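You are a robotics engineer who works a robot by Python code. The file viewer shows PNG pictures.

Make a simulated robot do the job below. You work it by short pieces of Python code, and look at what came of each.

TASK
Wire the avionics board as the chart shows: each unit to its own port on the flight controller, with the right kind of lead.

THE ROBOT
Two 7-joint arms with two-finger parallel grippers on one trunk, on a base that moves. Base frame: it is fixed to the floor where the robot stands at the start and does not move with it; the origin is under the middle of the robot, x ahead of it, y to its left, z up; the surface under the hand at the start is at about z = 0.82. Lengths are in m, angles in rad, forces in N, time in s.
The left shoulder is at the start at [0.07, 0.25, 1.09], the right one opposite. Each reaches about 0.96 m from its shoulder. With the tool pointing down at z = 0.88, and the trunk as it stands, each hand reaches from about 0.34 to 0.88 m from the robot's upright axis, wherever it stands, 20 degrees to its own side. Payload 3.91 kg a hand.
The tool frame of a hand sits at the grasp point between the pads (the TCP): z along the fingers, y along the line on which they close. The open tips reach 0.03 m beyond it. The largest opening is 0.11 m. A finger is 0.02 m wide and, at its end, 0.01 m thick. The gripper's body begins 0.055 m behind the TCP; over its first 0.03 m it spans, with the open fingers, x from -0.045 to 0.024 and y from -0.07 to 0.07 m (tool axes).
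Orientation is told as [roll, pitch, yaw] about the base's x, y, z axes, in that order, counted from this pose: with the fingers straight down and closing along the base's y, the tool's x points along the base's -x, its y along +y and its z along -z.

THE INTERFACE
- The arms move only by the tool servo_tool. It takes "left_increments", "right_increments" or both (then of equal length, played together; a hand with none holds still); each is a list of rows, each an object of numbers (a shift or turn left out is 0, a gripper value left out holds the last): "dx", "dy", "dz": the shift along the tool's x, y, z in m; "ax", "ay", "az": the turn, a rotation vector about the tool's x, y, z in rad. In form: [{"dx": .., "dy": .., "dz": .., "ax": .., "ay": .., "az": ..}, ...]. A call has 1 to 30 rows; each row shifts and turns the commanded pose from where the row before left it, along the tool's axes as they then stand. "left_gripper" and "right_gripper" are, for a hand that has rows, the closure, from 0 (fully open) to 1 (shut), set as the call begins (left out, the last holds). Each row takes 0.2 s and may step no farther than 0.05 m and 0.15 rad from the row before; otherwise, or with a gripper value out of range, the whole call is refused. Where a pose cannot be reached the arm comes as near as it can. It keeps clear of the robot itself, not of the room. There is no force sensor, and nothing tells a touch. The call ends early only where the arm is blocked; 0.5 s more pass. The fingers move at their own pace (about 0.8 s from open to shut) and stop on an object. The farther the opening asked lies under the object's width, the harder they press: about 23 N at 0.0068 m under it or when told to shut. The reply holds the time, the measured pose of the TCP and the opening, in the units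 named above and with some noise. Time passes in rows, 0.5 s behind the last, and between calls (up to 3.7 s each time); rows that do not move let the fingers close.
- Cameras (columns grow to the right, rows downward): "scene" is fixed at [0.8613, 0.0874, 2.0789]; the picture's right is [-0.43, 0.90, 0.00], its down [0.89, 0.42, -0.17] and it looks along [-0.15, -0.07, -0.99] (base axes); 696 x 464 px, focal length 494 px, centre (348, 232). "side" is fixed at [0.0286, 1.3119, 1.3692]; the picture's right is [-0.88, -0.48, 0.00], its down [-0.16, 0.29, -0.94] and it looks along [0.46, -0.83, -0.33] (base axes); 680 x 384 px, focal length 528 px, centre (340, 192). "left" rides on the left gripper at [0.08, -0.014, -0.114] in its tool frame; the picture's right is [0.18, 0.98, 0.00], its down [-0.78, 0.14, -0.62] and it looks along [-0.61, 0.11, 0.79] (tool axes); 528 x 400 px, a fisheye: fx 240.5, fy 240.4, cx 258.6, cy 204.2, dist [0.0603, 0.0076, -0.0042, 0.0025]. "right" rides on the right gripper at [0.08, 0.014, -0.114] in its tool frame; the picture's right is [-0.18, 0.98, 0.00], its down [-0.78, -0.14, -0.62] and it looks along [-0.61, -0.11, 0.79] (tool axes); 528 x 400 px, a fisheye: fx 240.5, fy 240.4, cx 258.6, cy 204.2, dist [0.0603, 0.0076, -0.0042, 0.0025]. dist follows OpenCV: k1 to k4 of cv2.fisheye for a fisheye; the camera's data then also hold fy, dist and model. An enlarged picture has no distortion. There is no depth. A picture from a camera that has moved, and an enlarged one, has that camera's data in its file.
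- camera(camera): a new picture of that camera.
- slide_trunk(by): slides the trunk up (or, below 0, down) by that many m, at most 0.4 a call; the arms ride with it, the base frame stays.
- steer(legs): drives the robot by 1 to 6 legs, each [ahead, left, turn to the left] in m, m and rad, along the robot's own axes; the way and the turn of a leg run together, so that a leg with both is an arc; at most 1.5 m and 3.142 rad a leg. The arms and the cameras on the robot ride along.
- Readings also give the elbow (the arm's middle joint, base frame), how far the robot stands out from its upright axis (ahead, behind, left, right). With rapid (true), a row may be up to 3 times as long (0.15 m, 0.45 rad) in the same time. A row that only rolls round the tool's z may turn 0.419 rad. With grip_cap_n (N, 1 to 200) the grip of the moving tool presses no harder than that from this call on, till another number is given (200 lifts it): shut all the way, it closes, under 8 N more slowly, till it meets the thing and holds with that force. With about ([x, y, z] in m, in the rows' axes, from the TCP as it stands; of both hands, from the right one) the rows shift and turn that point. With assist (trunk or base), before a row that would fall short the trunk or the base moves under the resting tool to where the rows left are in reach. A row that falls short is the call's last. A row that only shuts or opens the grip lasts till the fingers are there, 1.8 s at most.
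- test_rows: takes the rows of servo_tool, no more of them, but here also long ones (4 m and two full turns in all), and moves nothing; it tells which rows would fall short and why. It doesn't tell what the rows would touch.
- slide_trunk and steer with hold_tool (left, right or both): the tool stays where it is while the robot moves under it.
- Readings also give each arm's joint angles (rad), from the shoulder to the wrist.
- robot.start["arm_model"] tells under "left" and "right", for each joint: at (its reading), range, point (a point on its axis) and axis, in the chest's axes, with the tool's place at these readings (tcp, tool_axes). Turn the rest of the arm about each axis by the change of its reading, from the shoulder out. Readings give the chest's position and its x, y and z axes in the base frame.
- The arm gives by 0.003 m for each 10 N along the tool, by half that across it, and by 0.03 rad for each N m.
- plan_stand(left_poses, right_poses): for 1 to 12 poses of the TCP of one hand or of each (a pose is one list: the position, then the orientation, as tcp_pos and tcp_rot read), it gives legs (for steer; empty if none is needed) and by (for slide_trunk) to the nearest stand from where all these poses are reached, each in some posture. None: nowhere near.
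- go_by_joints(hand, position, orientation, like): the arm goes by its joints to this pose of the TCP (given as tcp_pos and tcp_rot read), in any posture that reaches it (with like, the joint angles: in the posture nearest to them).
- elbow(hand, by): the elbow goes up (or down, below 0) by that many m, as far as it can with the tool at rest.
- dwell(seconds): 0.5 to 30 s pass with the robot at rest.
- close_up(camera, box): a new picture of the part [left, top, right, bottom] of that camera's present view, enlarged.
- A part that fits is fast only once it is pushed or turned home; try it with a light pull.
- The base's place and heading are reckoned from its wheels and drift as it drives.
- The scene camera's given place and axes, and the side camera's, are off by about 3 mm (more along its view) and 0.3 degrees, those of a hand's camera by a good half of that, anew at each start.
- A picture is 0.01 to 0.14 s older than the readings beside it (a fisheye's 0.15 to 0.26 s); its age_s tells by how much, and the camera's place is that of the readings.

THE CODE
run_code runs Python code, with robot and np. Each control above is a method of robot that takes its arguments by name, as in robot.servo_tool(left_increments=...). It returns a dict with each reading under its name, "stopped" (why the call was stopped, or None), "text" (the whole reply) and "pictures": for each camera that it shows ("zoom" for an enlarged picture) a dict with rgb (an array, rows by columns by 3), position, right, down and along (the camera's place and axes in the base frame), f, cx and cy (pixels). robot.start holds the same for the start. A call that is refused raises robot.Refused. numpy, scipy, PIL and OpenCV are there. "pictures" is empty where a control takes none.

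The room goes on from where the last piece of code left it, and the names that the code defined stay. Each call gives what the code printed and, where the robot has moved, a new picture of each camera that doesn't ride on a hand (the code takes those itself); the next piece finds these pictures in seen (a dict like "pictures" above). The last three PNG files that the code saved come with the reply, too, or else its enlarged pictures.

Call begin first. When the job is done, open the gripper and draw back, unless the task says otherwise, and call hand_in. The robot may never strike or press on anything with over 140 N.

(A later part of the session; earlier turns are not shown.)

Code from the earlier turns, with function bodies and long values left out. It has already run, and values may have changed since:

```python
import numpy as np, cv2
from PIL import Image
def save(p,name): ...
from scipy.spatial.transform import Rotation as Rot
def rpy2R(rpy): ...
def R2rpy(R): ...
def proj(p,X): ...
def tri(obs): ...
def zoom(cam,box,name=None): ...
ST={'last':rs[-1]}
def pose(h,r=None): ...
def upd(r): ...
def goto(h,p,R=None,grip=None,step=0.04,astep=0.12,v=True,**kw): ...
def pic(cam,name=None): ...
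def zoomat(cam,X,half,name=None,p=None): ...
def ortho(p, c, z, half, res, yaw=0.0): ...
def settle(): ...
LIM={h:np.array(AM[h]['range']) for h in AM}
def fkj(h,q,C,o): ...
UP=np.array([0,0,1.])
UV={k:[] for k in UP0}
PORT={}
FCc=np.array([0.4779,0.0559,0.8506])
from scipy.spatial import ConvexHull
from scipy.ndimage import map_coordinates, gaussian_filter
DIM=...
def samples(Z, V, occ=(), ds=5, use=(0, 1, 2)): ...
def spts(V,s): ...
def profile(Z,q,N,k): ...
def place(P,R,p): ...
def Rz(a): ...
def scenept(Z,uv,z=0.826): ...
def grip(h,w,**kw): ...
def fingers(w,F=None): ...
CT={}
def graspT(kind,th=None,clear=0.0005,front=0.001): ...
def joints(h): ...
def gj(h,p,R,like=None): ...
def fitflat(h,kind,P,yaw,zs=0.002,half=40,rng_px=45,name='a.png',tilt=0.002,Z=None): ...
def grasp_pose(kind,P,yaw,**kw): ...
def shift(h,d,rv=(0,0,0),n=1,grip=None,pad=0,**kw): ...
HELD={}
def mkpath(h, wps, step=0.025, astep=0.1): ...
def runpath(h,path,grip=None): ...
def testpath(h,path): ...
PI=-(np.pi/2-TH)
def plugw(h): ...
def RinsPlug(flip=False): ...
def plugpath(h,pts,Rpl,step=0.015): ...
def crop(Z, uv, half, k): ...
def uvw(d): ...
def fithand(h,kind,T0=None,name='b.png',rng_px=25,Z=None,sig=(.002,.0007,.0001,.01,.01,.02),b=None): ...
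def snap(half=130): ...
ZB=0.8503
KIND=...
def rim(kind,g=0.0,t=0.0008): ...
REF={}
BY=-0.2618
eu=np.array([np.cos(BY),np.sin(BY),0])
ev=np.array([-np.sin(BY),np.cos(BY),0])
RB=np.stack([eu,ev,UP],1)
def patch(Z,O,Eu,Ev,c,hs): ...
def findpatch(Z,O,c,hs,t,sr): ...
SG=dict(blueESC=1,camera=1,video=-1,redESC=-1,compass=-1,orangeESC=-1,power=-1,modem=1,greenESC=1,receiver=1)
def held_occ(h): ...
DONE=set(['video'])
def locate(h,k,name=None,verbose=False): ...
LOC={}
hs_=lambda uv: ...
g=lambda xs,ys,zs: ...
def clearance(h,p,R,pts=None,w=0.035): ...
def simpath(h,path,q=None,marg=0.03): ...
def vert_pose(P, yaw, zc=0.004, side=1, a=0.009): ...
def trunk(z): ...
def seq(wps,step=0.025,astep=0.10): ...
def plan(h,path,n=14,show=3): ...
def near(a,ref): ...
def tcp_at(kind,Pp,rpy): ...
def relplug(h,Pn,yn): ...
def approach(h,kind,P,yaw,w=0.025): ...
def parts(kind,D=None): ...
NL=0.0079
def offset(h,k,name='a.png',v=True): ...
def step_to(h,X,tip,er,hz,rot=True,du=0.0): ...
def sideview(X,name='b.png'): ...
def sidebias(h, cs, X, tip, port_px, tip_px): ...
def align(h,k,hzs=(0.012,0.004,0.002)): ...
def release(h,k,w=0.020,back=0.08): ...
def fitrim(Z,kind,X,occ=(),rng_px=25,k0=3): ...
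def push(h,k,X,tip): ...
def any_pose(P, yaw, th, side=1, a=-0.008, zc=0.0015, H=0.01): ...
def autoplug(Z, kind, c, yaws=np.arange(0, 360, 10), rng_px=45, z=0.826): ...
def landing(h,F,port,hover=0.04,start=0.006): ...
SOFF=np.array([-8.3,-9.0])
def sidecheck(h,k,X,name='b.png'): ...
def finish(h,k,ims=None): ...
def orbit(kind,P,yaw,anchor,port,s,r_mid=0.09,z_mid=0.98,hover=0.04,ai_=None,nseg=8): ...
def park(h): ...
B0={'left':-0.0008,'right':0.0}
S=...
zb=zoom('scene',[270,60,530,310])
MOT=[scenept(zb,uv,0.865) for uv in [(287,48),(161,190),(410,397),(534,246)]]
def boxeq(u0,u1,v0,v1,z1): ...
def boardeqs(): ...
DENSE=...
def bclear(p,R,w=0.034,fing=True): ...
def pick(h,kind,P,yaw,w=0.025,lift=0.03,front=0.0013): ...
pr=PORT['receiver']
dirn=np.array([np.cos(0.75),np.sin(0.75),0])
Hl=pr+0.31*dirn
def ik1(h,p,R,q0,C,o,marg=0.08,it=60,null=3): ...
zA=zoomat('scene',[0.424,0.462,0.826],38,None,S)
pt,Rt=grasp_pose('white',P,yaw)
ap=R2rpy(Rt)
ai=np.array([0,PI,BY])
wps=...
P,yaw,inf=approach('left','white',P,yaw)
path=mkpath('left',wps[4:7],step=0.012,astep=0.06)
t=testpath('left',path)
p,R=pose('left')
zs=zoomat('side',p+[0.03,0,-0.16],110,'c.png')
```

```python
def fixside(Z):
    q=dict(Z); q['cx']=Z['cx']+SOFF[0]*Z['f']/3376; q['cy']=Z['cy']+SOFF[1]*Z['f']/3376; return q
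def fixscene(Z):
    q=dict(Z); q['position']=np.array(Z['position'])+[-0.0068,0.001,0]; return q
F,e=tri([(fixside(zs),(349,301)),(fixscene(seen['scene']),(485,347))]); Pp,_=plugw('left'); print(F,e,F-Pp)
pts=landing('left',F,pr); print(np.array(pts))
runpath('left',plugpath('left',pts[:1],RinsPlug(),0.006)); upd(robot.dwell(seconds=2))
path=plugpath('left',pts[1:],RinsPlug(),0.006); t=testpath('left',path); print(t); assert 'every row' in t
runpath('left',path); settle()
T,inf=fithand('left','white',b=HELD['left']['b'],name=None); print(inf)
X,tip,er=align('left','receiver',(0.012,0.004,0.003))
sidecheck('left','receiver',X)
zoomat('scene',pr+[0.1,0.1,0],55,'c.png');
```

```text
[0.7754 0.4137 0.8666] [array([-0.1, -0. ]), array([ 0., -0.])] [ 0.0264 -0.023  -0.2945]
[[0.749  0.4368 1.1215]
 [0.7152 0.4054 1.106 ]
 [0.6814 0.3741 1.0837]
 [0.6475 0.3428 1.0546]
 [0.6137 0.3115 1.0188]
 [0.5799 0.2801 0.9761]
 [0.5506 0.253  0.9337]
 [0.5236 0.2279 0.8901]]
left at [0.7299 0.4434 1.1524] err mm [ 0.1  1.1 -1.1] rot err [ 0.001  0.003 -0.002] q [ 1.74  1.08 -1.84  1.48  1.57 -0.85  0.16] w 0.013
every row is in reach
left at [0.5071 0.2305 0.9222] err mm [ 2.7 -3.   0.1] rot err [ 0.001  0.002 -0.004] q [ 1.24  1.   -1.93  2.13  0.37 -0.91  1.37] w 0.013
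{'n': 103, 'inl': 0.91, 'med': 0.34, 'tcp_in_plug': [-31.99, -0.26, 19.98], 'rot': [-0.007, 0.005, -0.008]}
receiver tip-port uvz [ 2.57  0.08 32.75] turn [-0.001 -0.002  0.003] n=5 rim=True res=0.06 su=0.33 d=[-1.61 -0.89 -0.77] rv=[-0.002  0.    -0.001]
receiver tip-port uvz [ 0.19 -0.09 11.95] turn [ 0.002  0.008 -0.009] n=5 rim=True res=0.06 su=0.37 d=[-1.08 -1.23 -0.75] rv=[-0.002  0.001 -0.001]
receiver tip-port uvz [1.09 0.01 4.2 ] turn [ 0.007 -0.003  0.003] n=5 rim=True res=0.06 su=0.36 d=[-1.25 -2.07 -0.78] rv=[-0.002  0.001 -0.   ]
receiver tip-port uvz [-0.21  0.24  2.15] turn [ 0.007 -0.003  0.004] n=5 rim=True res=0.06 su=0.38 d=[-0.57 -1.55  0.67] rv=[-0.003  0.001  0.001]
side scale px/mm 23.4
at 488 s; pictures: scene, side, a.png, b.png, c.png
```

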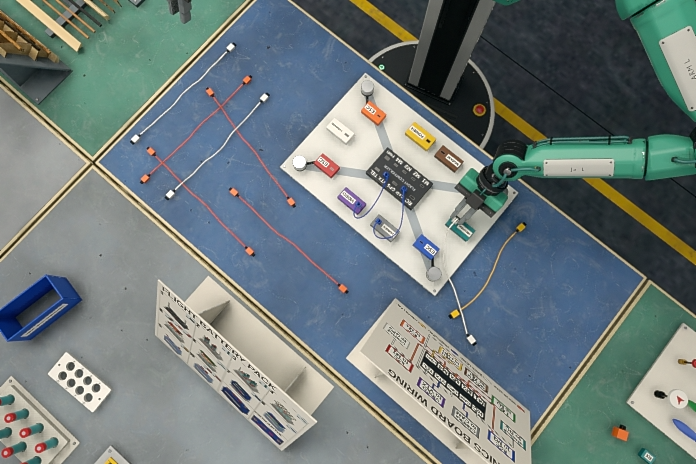

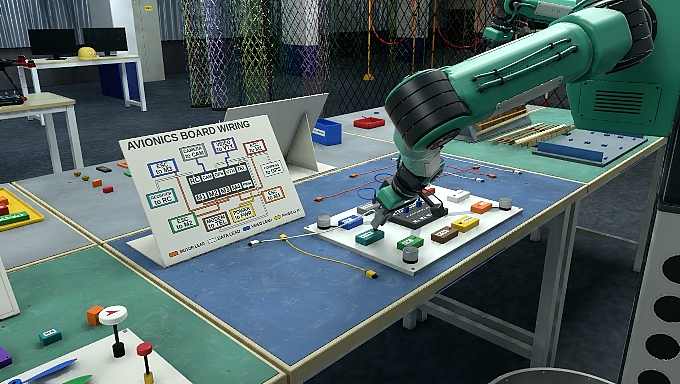

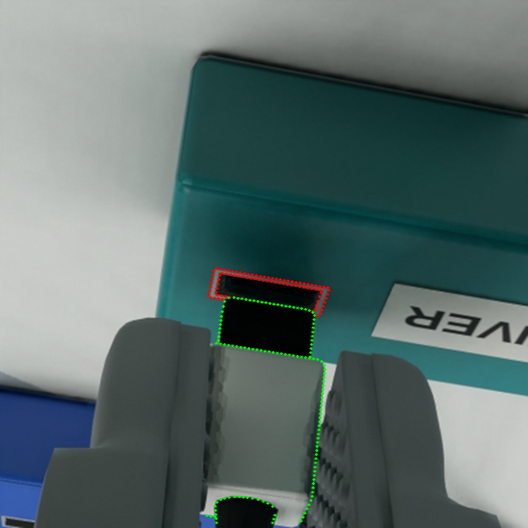

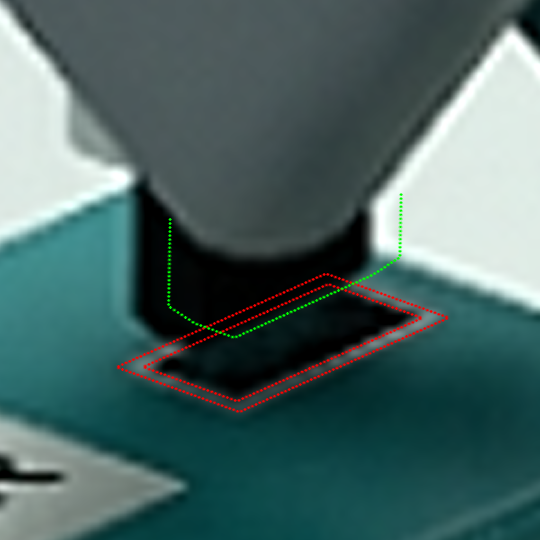

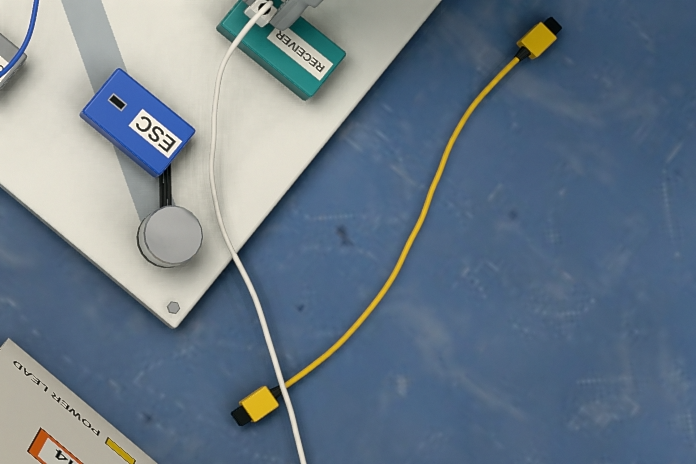

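```python
def draw(Z,V,occ=(),img=None,col=(0,255,0)):
    img=Z['rgb'].copy() if img is None else img; s,N=samples(Z,V,occ,ds=4,use=range(len(V)))
    if len(s):
        for q in proj(Z,spts(V,s)): cv2.circle(img,(int(round(q[0]*16)),int(round(q[1]*16))),12,col,-1,cv2.LINE_AA,4)
    return img
sidecheck('left','receiver',X,'b.png')
X,tip,er=offset('left','receiver',None)
Z1=LOC['Zs'][1]; ref=REF['receiver']; O=X
for c,hs,t in ref['pat']:
    for Z in LOC['Zs']:
        if patch(Z,O,eu,ev,c,hs)[1]:
            m,mx=findpatch(Z,O,c,hs,t,(0.002,0.002)); print(np.round(np.array(c)*1000,1),np.round((m-c)*1000,2),round(mx,3),Z['f'])
print(fitrim(LOC['Zs'][0],'white',X,held_occ('left'))[0]-X)
im,_=ortho(Z1,X+0.03*ev,X[2],(0.02,0.045),0.0001,BY); im2,_=ortho(UV['receiver'][0],PORT['receiver']+0.03*ev,ZB,(0.02,0.045),0.0001,BY)
Image.fromarray(np.vstack([im,im2])).save('a.png')
T,inf=fithand('left','white',b=0.020,name=None,sig=(.002,.0007,.003,.01,.03,.02)); print(inf)
```

```text
side scale px/mm 23.4
receiver tip-port uvz [-0.37  0.23  2.32] turn [ 0.007 -0.003  0.004] n=5 rim=True res=0.12 su=0.39 d=[-0.41 -1.53  0.5 ] rv=[-0.002  0.001  0.   ]
[ 0. 19.] [-0.08  0.07] 0.897 1422.2
[ 0. 19.] [-0.15 -0.01] 0.907 1209.7
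[ 0.  28.8] [-0.16 -0.03] 0.929 1209.7
[ 0.  38.7] [-0.17 -0.03] 0.969 1209.7
[ 0.  48.5] [-0.17 -0.12] 0.908 1209.7
[ 0.0002 -0.0001  0.    ]
{'n': 102, 'inl': 0.86, 'med': 0.32, 'tcp_in_plug': [-32.46, -0.19, 20.84], 'rot': [-0.007, -0.001, -0.006]}
at 488 s; pictures: b.png, a.png
```

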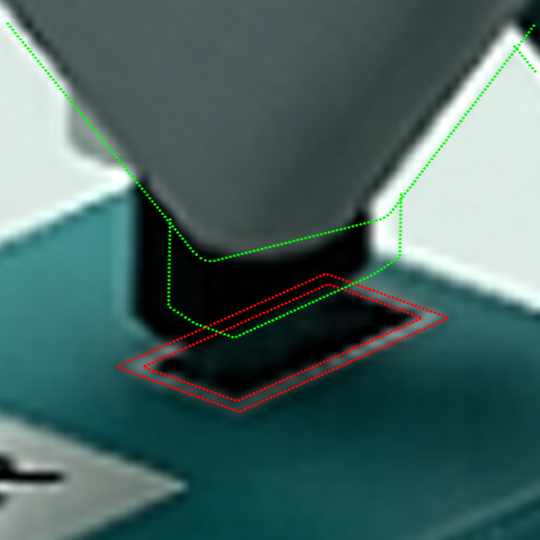

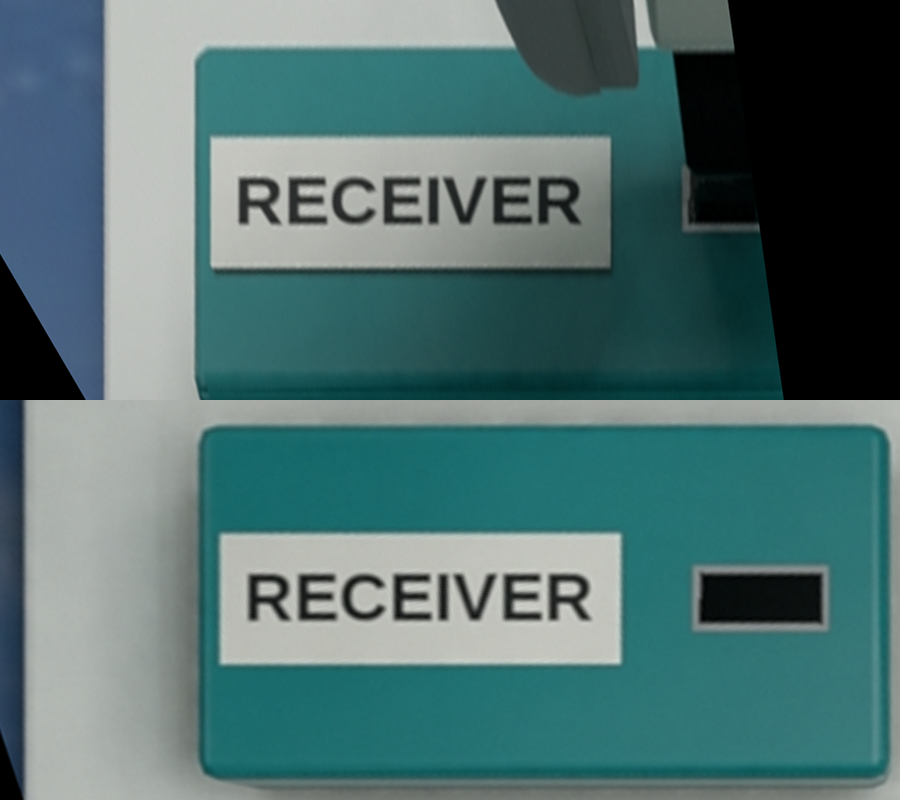

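```python
def sight(h):
    p,R=pose(h); Pp,Rpl=plugw(h); d=Pp+Rpl[:,0]*NL-(p+R@CT[h][0]); return d/np.linalg.norm(d)
def sidefit(h,k,X,name='b.png'):
    zs=zoomat('side',X+[0,0,0.01],30); cs=crop(zs,proj(zs,X+[0,0,0.005])+SOFF,38,7)
    Pp,Rpl=plugw(h); V=place(parts(KIND[k]),Rpl,Pp)[:2]; FV_=place(fingers(ST['last'][h+'_width']),*pose(h)[::-1]); d=sight(h)
    c2=dict(cs); c2['cx']+=7*SOFF[0]; c2['cy']+=7*SOFF[1]; c2.pop('_f',None)
    occ=[ConvexHull(v).equations for v in V+FV_]
    c2['_f']=gaussian_filter(np.sqrt(cs['rgb'].astype(np.float32)+4),(1.5,1.5,0))*2.5
    # the rim's bright line
    gl=gaussian_filter(cs['rgb'].astype(np.float32).min(2),2); gl=np.clip(gl-gaussian_filter(gl,9),-20,20)
    mid=[(rim(KIND[k])[0]+rim(KIND[k])[1])/2]; Vr=place(mid,RB,X); s,N=samples(c2,Vr,occ,ds=3); q=proj(c2,spts(Vr,s))
    sh=np.arange(-45,46); sc=sum(gl[np.ix_(np.clip(int(round(y))+sh,0,gl.shape[0]-1),np.clip(int(round(x))+sh,0,gl.shape[1]-1))] for x,y in q)
    i,j=np.unravel_index(sc.argmax(),sc.shape); c2['cx']+=sh[j]; c2['cy']+=sh[i]
    best_=[]; ss=np.arange(-3,3.01,0.1)
    for s_ in ss:
        Vs=[v+d*s_*1e-3 for v in V]; s,N=samples(c2,Vs,[ConvexHull(v+d*s_*1e-3).equations for v in FV_],ds=3); P3=spts(Vs,s); ok=np.abs(N[:,0])>0.9
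        t,gq=profile(c2,proj(c2,P3[ok]),N[ok],2); best_.append(np.minimum(gq[:,len(t)//2],4).mean())
    s_=ss[int(np.argmax(gaussian_filter(np.array(best_),1)))]
    img=draw(c2,[v+d*s_*1e-3 for v in V],[ConvexHull(v+d*s_*1e-3).equations for v in FV_],draw(c2,place(rim(KIND[k]),RB,X),occ,col=(255,0,0)))
    if name: Image.fromarray(np.hstack([img,cs['rgb']])).save(name)
    tip=Pp+Rpl[:,0]*NL+d*s_*1e-3; print('side: along sight %.1f mm -> tip-port'%s_,uvw(tip-X),'rim shift',sh[j],sh[i]); return s_*1e-3
s_=sidefit('left','receiver',X)
```

```text
side: along sight 2.2 mm -> tip-port [1.54 0.39 1.24] rim shift 17 2
at 488 s; pictures: b.png
```

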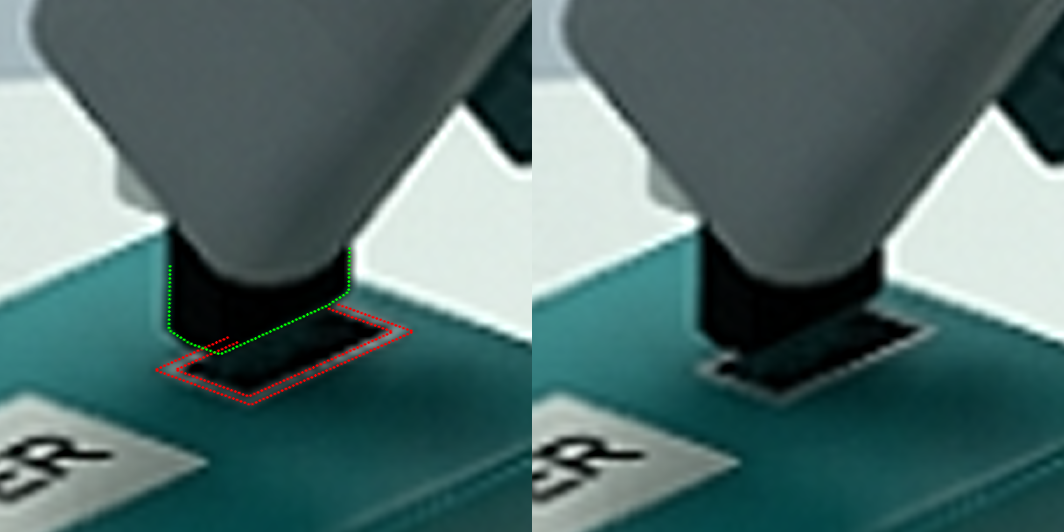

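```python
DU={'left':0.0,'right':0.0}; SB={'left':0.0,'right':-0.0006}
def offset(h,k,name='a.png',v=True):
    X,rv,info=locate(h,k,name); Pp,Rpl=plugw(h); tip=Pp+Rpl[:,0]*NL+sight(h)*HELD[h].get('s',SB[h])
    Rw=Rot.from_rotvec([0,0,rv[2]]).as_matrix()@RinsPlug(Rpl[:,2]@eu>0); er=Rot.from_matrix(Rw@Rpl.T).as_rotvec()
    if v: print(k,'tip-port uvz',uvw(tip-X),'turn',np.round(er,3),info)
    return X,tip,er
HELD['left']['s']=s_
X,tip,er=align('left','receiver',(0.0025,))
s2=sidefit('left','receiver',X)
```

```text
receiver tip-port uvz [1.52 0.39 1.29] turn [ 0.007 -0.003  0.003] n=5 rim=True res=0.15 su=0.39 d=[-0.39 -1.54  0.46] rv=[-0.002  0.001 -0.   ]
receiver tip-port uvz [-0.3  -0.81  2.8 ] turn [ 0.007 -0.003  0.004] n=5 rim=True res=0.06 su=0.38 d=[-0.64 -1.1  -1.06] rv=[-0.003  0.001  0.001]
receiver tip-port uvz [-0.22  0.37  1.78] turn [-0.002 -0.005 -0.003] n=5 rim=True res=0.03 su=0.36 d=[-0.26 -0.94 -0.15] rv=[ 0.001 -0.    -0.007]
side: along sight 2.7 mm -> tip-port [0.22 0.41 1.53] rim shift 26 -12
at 489 s; pictures: scene, side, a.png, b.png
```

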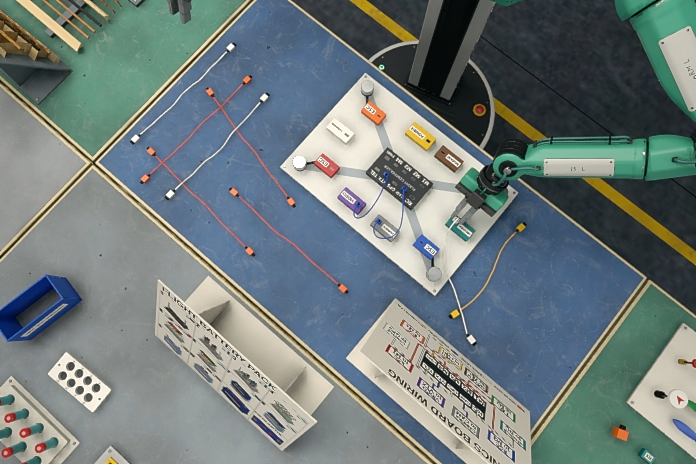

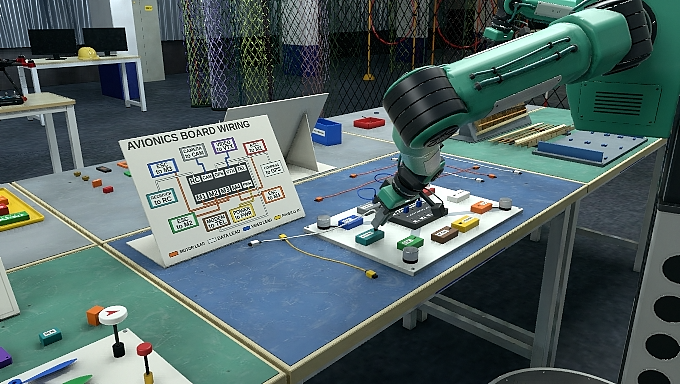

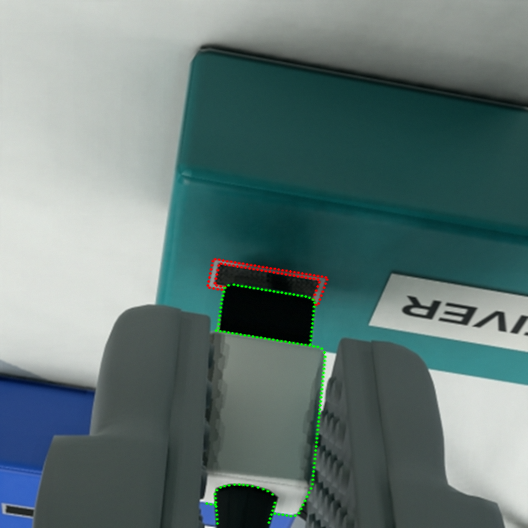

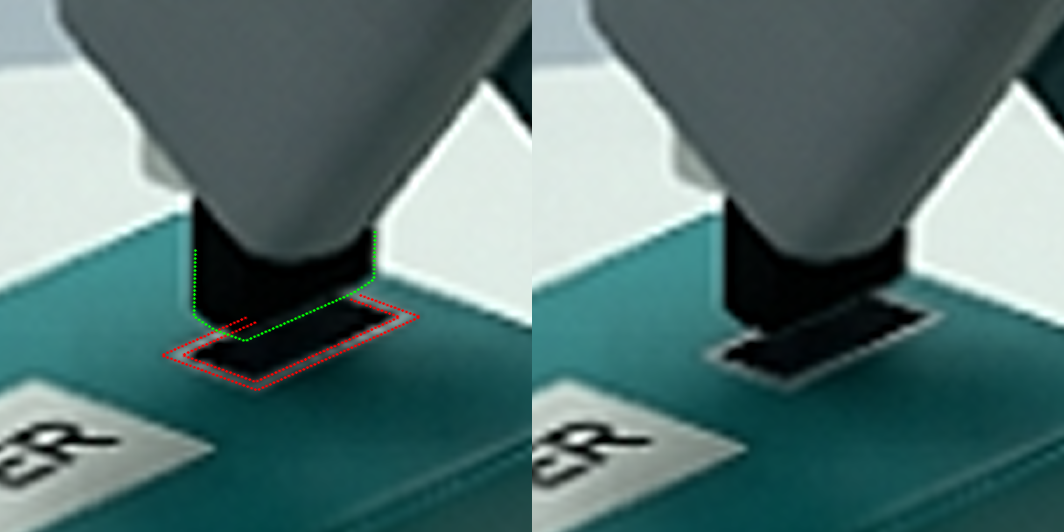

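```python
HELD['left']['s']=0.0025
Pp,Rpl=plugw('left'); tip=Pp+Rpl[:,0]*NL+sight('left')*0.0025
ok=push('left','receiver',X,tip); print(ok)
zs=zoomat('side',X+[0,0,0.01],30); save(crop(zs,proj(zs,X+[0,0,0.005])+SOFF,45,5),'b.png')
```

```text
receiver tip-port uvz [ 0.4   0.32 -1.94] turn [-0.003 -0.003  0.002] n=4 rim=True res=0.05 su=0.37 d=[-0.07 -1.36 -0.44] rv=[-0.002  0.001  0.001]
receiver tip-port uvz [-0.49 -0.49 -8.02] turn [0.001 0.006 0.003] n=2 rim=False res=0.00 su=1.17 d=[ 0.17 -0.95 -0.93] rv=[-0.     0.    -0.001]
receiver tip-port uvz [-0.6  -0.47 -7.85] turn [-0.002 -0.013  0.003] n=2 rim=False res=0.00 su=1.15 d=[-0.58 -1.15 -0.42] rv=[ 0. -0. -0.]
depth pressed -8.02, under pull -7.85 mm [-31.65, -0.34, 19.97] 0.49
True
at 495 s; pictures: scene, side, a.png, b.png
```

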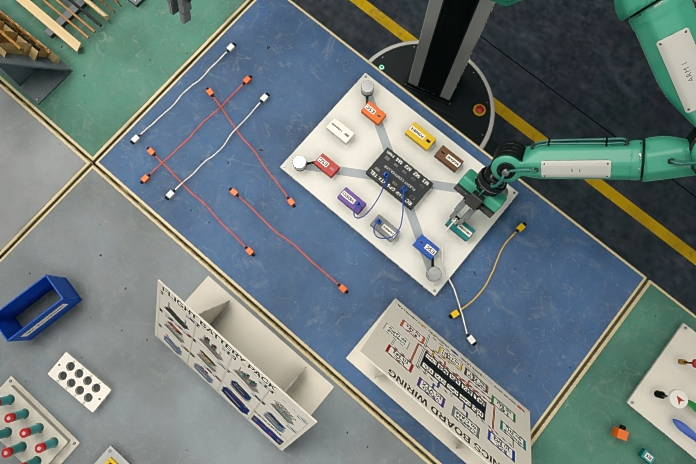

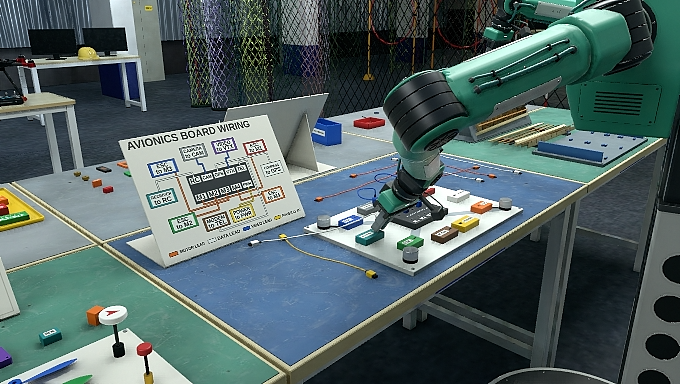

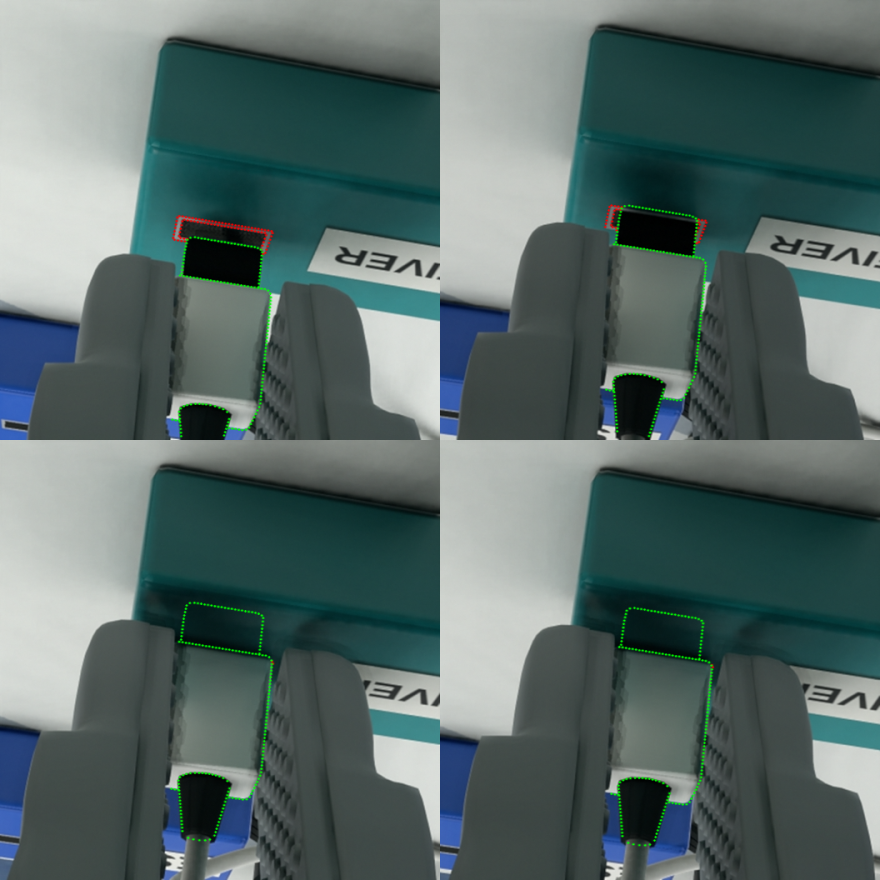

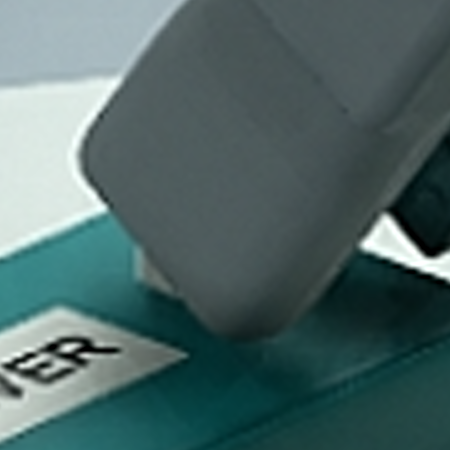

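```python
release('left','receiver'); goto('left',[0.45,0.38,1.15],rpy2R([0,-0.3,BY])); settle()
S=pic('scene'); c=scenept(S,(472,340)); zA=zoomat('scene',c,38,None,S)
P,yaw=autoplug(zA,'white',c,np.arange(20,80,4)); print(P,np.degrees(yaw))
pt,Rt=grasp_pose('white',P,yaw); print(bclear(pt,Rt),clearance('left',pt,Rt))
for s in (1,-1):
    pre,mid,post,df,dy=orbit('white',P,yaw,PORT['receiver'],PORT['RC'],s,r_mid=0.07,z_mid=1.04); print(s,df,dy); plan('left',seq(pre+mid+post),show=2)
```

```text
seated: gap 0.17 mm turn [-0.004 -0.    -0.031] {'n': 84, 'inl': 0.85, 'med': 0.53} n=4 rim=False res=0.02 su=0.57 d=[ 0.23 -1.68 -1.64] rv=[-0.     0.    -0.002]
left at [0.4478 0.38   1.1496] err mm [-2.2  0.  -0.4] rot err [-0.004  0.     0.001] w 0.02
[0.775  0.3945 0.826 ] 59.999999999999986
0.0233 0.013269171246565015
1 231 105
start [ 1.57  0.54 -2.03  1.31  0.76 -1.48 -1.09] {'ok': True, 'margin': np.float64(0.13), 'elbow': np.float64(1.17), 'clear': np.float64(0.013), 'q': array([ 1.11,  0.67, -1.9 ,  2.03,  0.29, -1.12,  1.54])}
start [ 1.22  0.59 -1.44  1.31  0.37 -1.65 -1.35] {'ok': True, 'margin': np.float64(0.13), 'elbow': np.float64(1.13), 'clear': np.float64(0.013), 'q': array([ 1.04,  0.69, -1.82,  2.03,  0.28, -1.14,  1.47])}
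-1 -129 -255
at 500 s; pictures: scene, side, b.png, a.png
```

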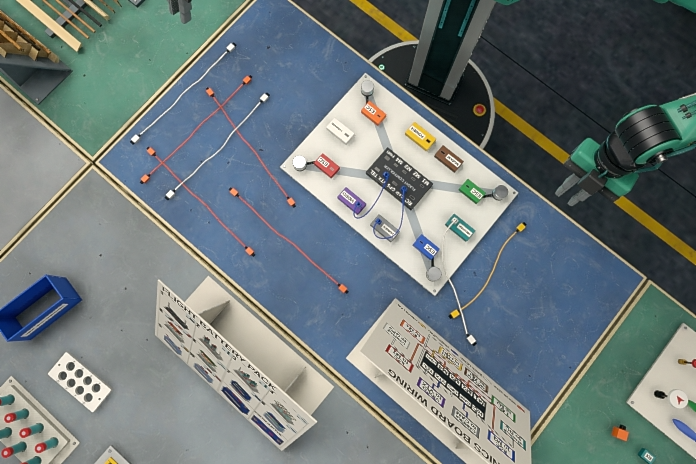

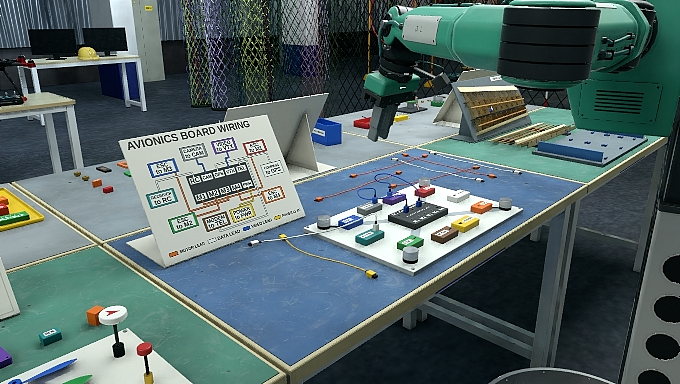

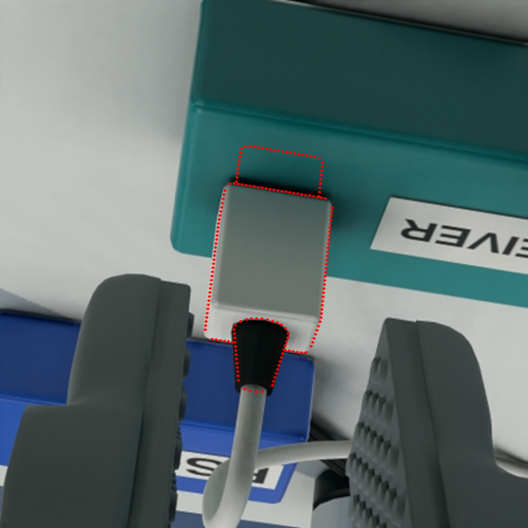

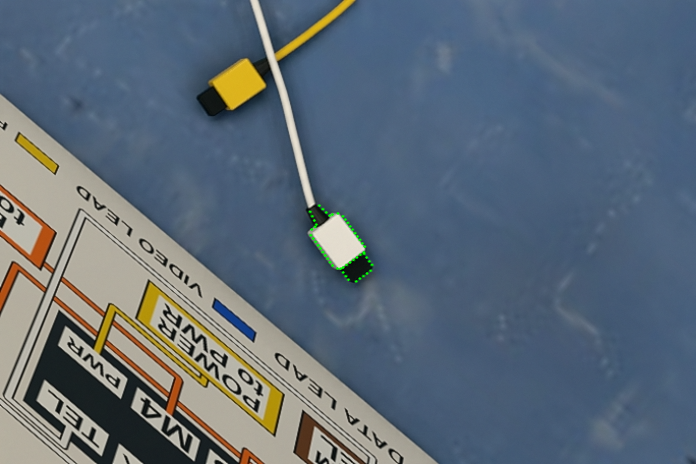

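```python
BC={'left':0.0200,'right':0.0203}; SB={'left':0.0,'right':0.0}
def pick(h,kind,P,yaw,w=0.025,lift=0.03,front=0.0013):
    Rg,tg=graspT(kind,front=front); b0=BC[h]+(0.010-DIM[kind]['H'])/2; a0=tg[0]
    pt,Rt=grasp_pose(kind,P,yaw,front=front)
    goto(h,pt+[0,0,0.008],Rt,grip=1-w/0.11,step=0.01,v=False); settle()
    P,yaw,inf=fitflat(h,kind,P,yaw,name='a.png',rng_px=28); print('low',P,round(yaw,3),inf)
    assert inf['inl']>0.5
    pt,Rt=grasp_pose(kind,P,yaw,front=front); p,R=pose(h)
    shift(h,pt+[0,0,0.0003]-p,rv=Rot.from_matrix(Rt@R.T).as_rotvec(),n=2,pad=2)
    hist=[]; over=0
    for it in range(7):
        P,yaw,inf=fitflat(h,kind,P,yaw,name='a.png',rng_px=25); t=relplug(h,P,yaw)
        tb=t+(b0-t[2])*np.array([-0.49,0,1])   # the same line of sight, at the contact depth
        print('  tcp in plug',np.round(t*1000,2),'a at contact depth %.2f'%(tb[0]*1000),inf['inl'])
        if hist and hist[-1]-t[2]<0.00035 and t[2]<b0+0.0008: over+=0.0009; break
        hist.append(t[2]); dz=-max(0.0009,t[2]-b0)
        shift(h,Rz(yaw)@np.array([a0-t[0],-t[1],0])*(abs(a0-t[0])>0.0004 or abs(t[1])>0.0008)+[0,0,dz],pad=3)
    e=a0-tb[0]
    if abs(e)>0.0009:
        shift(h,[0,0,0.002]); shift(h,Rz(yaw)@np.array([e,0,0])); shift(h,[0,0,-0.002],pad=2); print('  moved along by',round(e*1000,2))
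    shift(h,[0,0,0.0004])
    r=grip(h,0); print('width',r[h+'_width']); assert 0.0115<r[h+'_width']<0.0145
    shift(h,[0,0,lift],n=4,pad=2)
    T,inf=fithand(h,kind,b=b0,name='b.png'); print('in hand',inf,ST['last'][h+'_width']); HELD[h]=dict(kind=kind,T=T,b=b0)
    print('free-range fit',fithand(h,kind,b=b0,name=None,sig=(.002,.0007,.003,.01,.02,.02))[1]['tcp_in_plug'])
    return P,yaw
def getto(h,wps):
    # reach wps[0] in a posture from which the rest can be followed; returns the waypoints with yaw unwrapped to the reading
    a=R2rpy(pose(h)[1])
    for k in sorted((-1,0,1,2,-2),key=lambda k:abs(wps[0][1][2]+2*np.pi*k-a[2]))[:2]:
        w2=[(p,np.array(r)+[0,0,2*np.pi*k]) for p,r in wps]; path=mkpath(h,w2); s=simpath(h,path)
        if s['ok'] and s['margin']>0.08 and s['clear']>0.005 and 'every row' in testpath(h,path):
            print('by rows',s); runpath(h,mkpath(h,w2[:1])); return
    path=seq(wps); res=plan(h,path,show=1); assert res,'no plan'
    gj(h,*path[0],res[0][1])
def wrap(h,wps):
    a=R2rpy(pose(h)[1]); k=np.round((a[2]-wps[0][1][2])/(2*np.pi)); return [(p,np.array(r)+[0,0,2*np.pi*k]) for p,r in wps]
def follow(h,wps,step=0.012,astep=0.07,grip=None):
    path=mkpath(h,wrap(h,wps),step,astep); t=testpath(h,path); assert 'every row' in t,t
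    return runpath(h,path,grip)
pre,mid,post,df,dy=orbit('white',P,yaw,PORT['receiver'],PORT['RC'],1,r_mid=0.07,z_mid=1.04)
pre=[(np.array([0.62,0.33,1.1]),pre[0][1]*[1,0.7,1]),(pre[0][0]+[-0.04,0,-0.05],pre[0][1])]+pre[1:]
getto('left',pre+mid+post); print(testpath('left',mkpath('left',wrap('left',pre[1:]+mid+post))))
follow('left',pre[1:2],0.025)
P,yaw,inf=approach('left','white',P,yaw); assert inf['inl']>0.55
```

```text
by rows {'ok': True, 'margin': np.float64(0.13), 'elbow': np.float64(1.17), 'clear': np.float64(0.013), 'q': array([ 1.11,  0.67, -1.9 ,  2.03,  0.29, -1.12,  1.54])}
left at [0.6218 0.3306 1.1003] err mm [1.8 0.6 0.3] rot err [-0.005  0.002  0.002] q [ 1.79  0.78 -2.04  1.86  1.06 -1.59 -0.96] w 0.02
every row is in reach
left at [0.7178 0.3658 0.9967] err mm [-1.4 -1.3 -0.8] rot err [ 0.002  0.003 -0.001] q [ 1.58  0.56 -2.17  1.44  0.77 -1.47 -0.92] w 0.02
hover [0.7761 0.394  0.8271] 1.069 {'n': 147, 'inl': 0.86, 'med': 0.31, 'tilt': [0.001, 0.0]}
at 509 s; pictures: scene, side, a.png
```

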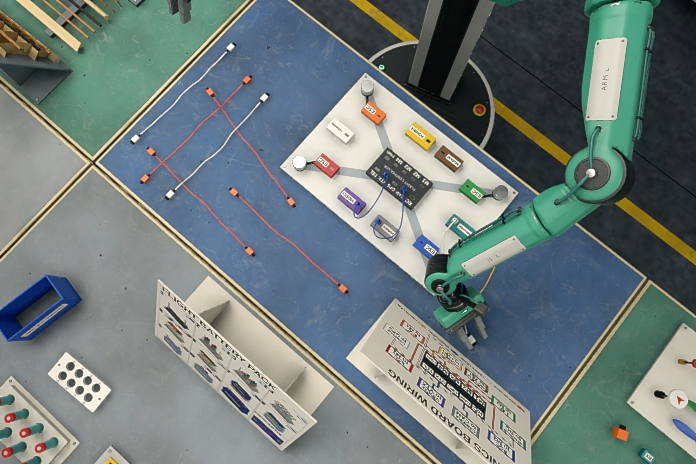

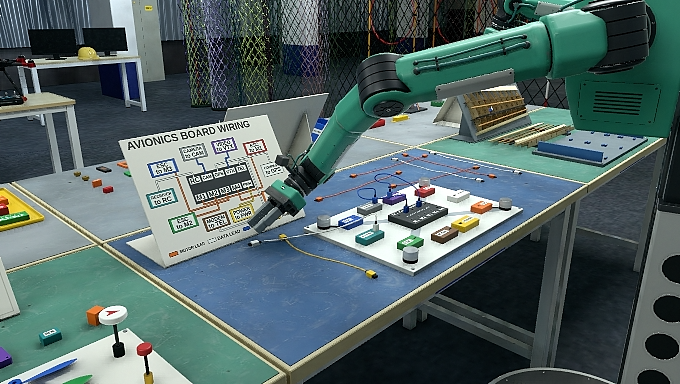

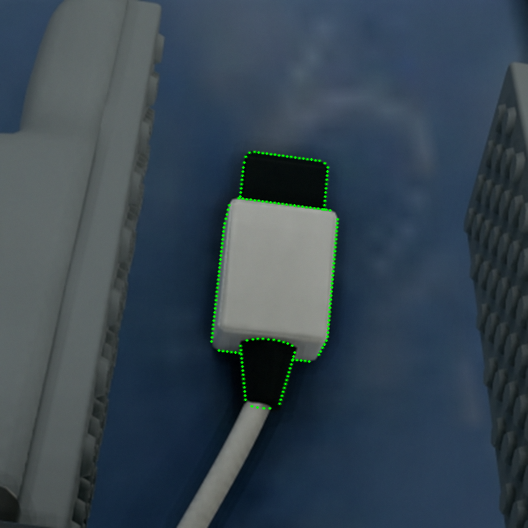

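```python
pick('left','white',P,yaw)
follow('left',mid); settle()
T,inf=fithand('left','white',b=HELD['left']['b'],name=None); print(inf)
zoomat('scene',PORT['RC']+[0.02,0.08,0],55,'c.png')
X,tip,er=offset('left','RC'); zoomat('side',PORT['RC']+[0.02,0.06,0.03],55,'b.png');
```

```text
low [0.7752 0.3925 0.8269] 1.069 {'n': 171, 'inl': 0.85, 'med': 0.33, 'tilt': [0.001, 0.001]}
  tcp in plug [-32.21  -0.69  22.32] a at contact depth -31.15 0.86
  tcp in plug [-31.83   0.44  19.72] a at contact depth -32.03 0.85
  tcp in plug [-31.31   0.04  19.11] a at contact depth -31.82 0.86
  tcp in plug [-31.53   0.03  19.18] a at contact depth -32.01 0.86
width 0.0131
in hand {'n': 103, 'inl': 0.86, 'med': 0.43, 'tcp_in_plug': [-32.94, -0.04, 20.13], 'rot': [0.009, 0.002, -0.01]} 0.0131
free-range fit [-32.45, -0.14, 19.23]
left at [0.4905 0.112  0.9226] err mm [-0.9 -0.4  0.4] rot err [0.007 0.002 0.001] q [ 1.08  0.72 -1.75  2.13  0.35 -1.22  1.42] w 0.0131
{'n': 103, 'inl': 0.84, 'med': 0.36, 'tcp_in_plug': [-33.01, 0.02, 20.13], 'rot': [0.004, -0.007, -0.017]}
RC tip-port uvz [-1.94  1.35 30.6 ] turn [-0.016  0.001  0.009] n=13 rim=True res=0.30 su=0.04 d=[-0.81 -1.59  0.87] rv=[-0.     0.    -0.003]
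at 530 s; pictures: scene, side, c.png, a.png, b.png
```

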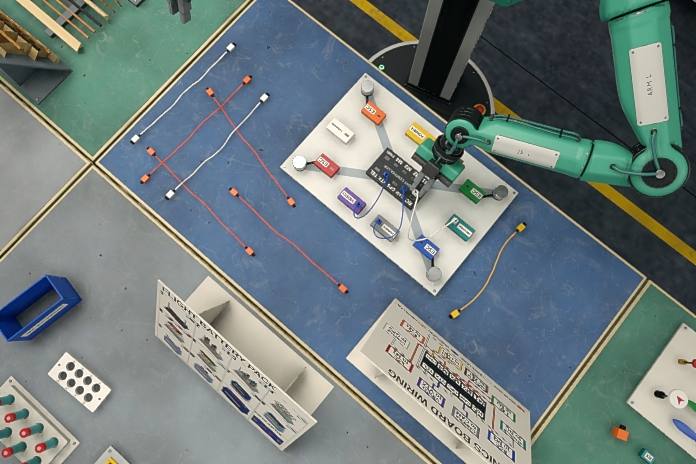

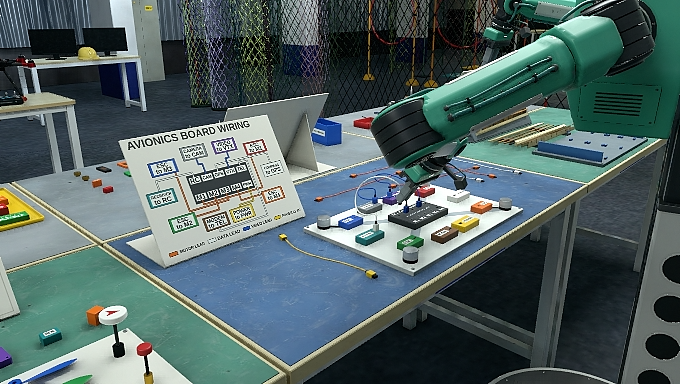

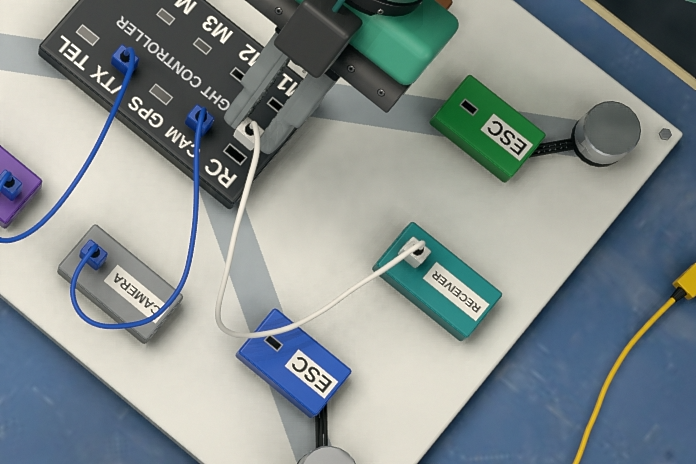

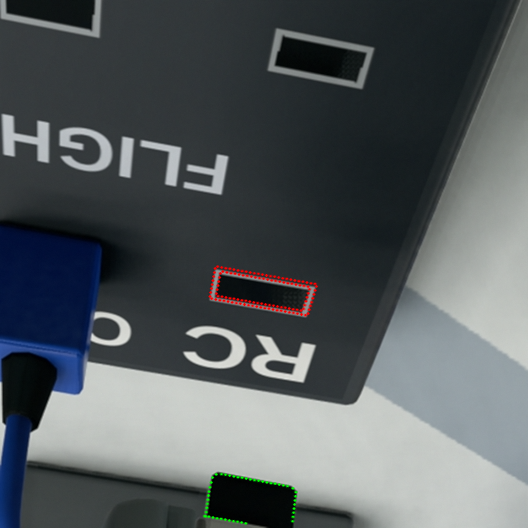

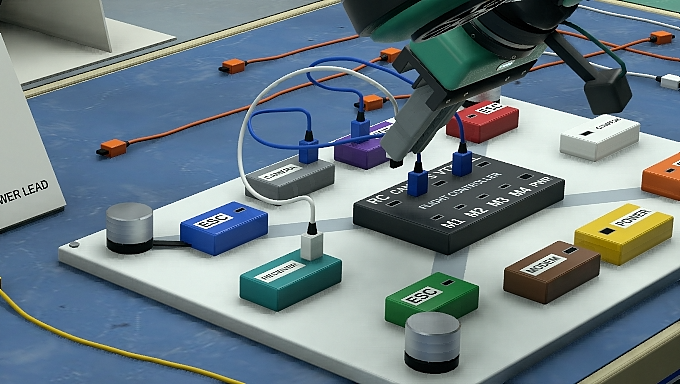

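```python
def raise_elbow(h,z=1.21):
    e=ST['last'][h+'_elbow'][2]
    if e<z-0.01: upd(robot.elbow(hand=h,by=float(z-e)))
    print('elbow',ST['last'][h+'_elbow'])
raise_elbow('left')
X,tip,er=align('left','RC',(0.012,0.004,0.003))
s_=sidefit('left','RC',X)
```

```text
elbow [0.3704, 0.4871, 1.2054]
RC tip-port uvz [-1.93  1.17 30.35] turn [-0.016  0.001  0.009] n=13 rim=True res=0.28 su=0.04 d=[-0.94 -1.35  1.32] rv=[-0.001 -0.    -0.003]
RC tip-port uvz [ 0.77  0.64 12.24] turn [ 0.001 -0.001 -0.   ] n=12 rim=True res=0.31 su=0.04 d=[-1.5  -1.01  0.09] rv=[-0.001 -0.001 -0.   ]
RC tip-port uvz [-0.2  -0.51  4.49] turn [ 0.001 -0.001 -0.   ] n=10 rim=True res=0.27 su=0.06 d=[-0.44 -1.38 -1.26] rv=[-0.001 -0.001  0.   ]
RC tip-port uvz [0.04 0.36 3.46] turn [ 0.001 -0.001  0.   ] n=11 rim=True res=0.41 su=0.05 d=[ 0.28 -1.21 -0.73] rv=[-0.001 -0.001 -0.001]
side: along sight 0.8 mm -> tip-port [0.73 0.43 3.07] rim shift 36 -15
at 533 s; pictures: scene, side, a.png, b.png
```

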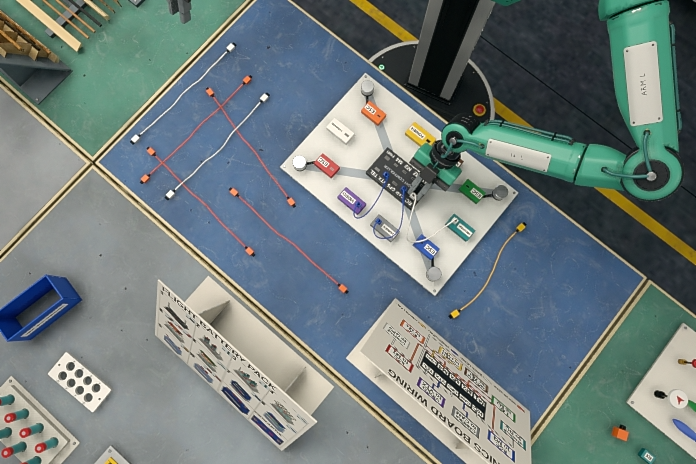

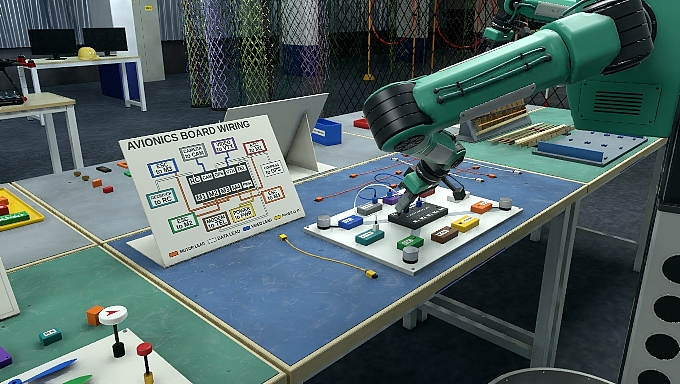

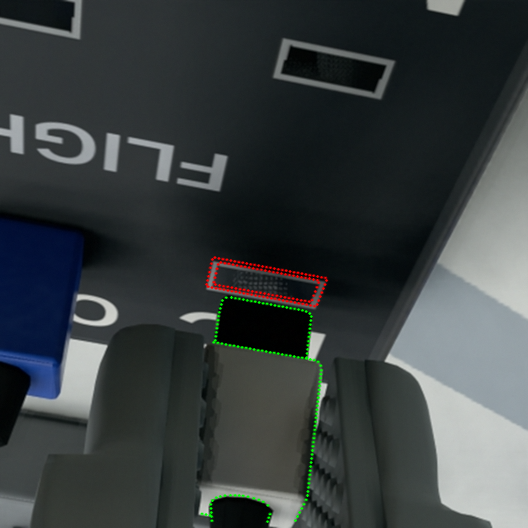

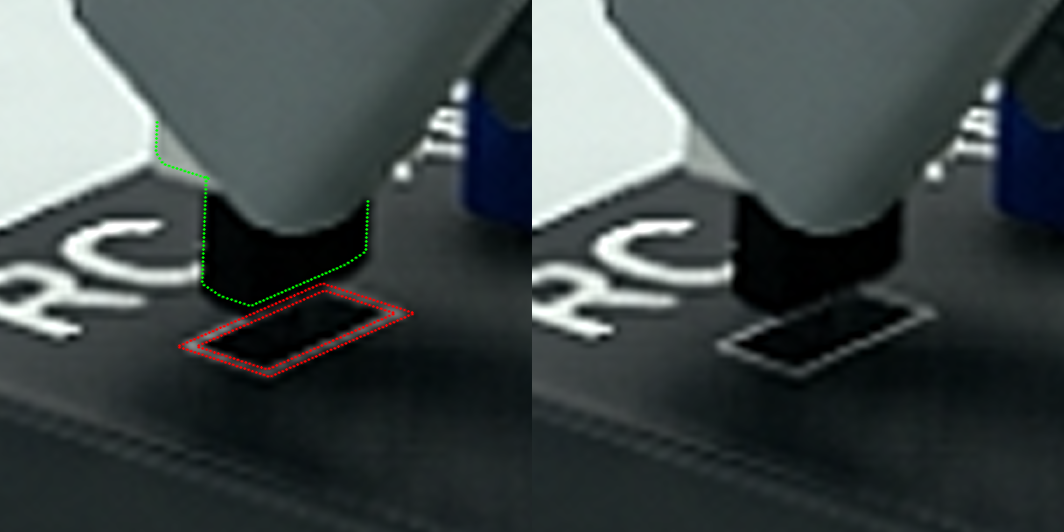

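```python
def insert(h,k,s,rel=True,w=0.019):
    HELD[h]['s']=s
    X,tip,er=align(h,k,())
    ok=push(h,k,X,tip); print('holds:',ok)
    if ok and rel: release(h,k,w=w)
    return ok
if insert('left','RC',0.0007):
    goto('left',[0.42,0.33,1.15],rpy2R([0,-0.3,BY])); settle()
    zoomat('side',PORT['RC']+[0.02,0.04,0.03],50,'c.png')
```

```text
RC tip-port uvz [0.64 0.39 3.13] turn [ 0.001 -0.001  0.   ] n=10 rim=True res=0.40 su=0.05 d=[ 0.28 -1.19 -0.75] rv=[-0.001 -0.001 -0.001]
RC tip-port uvz [ 0.91 -0.06  1.58] turn [ 0.001 -0.001  0.   ] n=10 rim=True res=0.37 su=0.06 d=[-2.64 -0.51 -1.  ] rv=[-0.001 -0.002 -0.001]
RC tip-port uvz [-0.36 -0.14  2.1 ] turn [ 0.001 -0.001  0.   ] n=10 rim=True res=0.25 su=0.06 d=[-1.79 -0.75 -1.32] rv=[-0.001 -0.001 -0.002]
RC tip-port uvz [ 0.51 -0.39 -1.82] turn [0.003 0.006 0.001] n=10 rim=True res=0.39 su=0.06 d=[-1.46 -2.06  0.25] rv=[-0.001  0.    -0.002]
RC tip-port uvz [ 0.58 -0.07 -8.24] turn [ 0.001  0.013 -0.001] n=9 rim=False res=0.04 su=0.06 d=[-1.17 -1.41 -0.51] rv=[ 0.    -0.001 -0.001]
RC tip-port uvz [ 0.51 -0.08 -8.19] turn [-0.002 -0.001 -0.   ] n=9 rim=False res=0.04 su=0.05 d=[-1.14 -1.52 -0.45] rv=[-0.002 -0.001 -0.001]
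depth pressed -8.24, under pull -8.19 mm [-32.85, 0.07, 20.14] 0.61
holds: True
seated: gap 0.37 mm turn [ 0.001  0.003 -0.034] {'n': 85, 'inl': 0.74, 'med': 0.58} n=10 rim=False res=0.06 su=0.06 d=[-0.59 -1.   -0.3 ] rv=[ 0.001 -0.    -0.001]
left at [0.4174 0.3308 1.1516] err mm [-2.6  0.8  1.6] rot err [-0.009 -0.003 -0.005] w 0.019
at 546 s; pictures: scene, side, a.png, b.png, c.png
```

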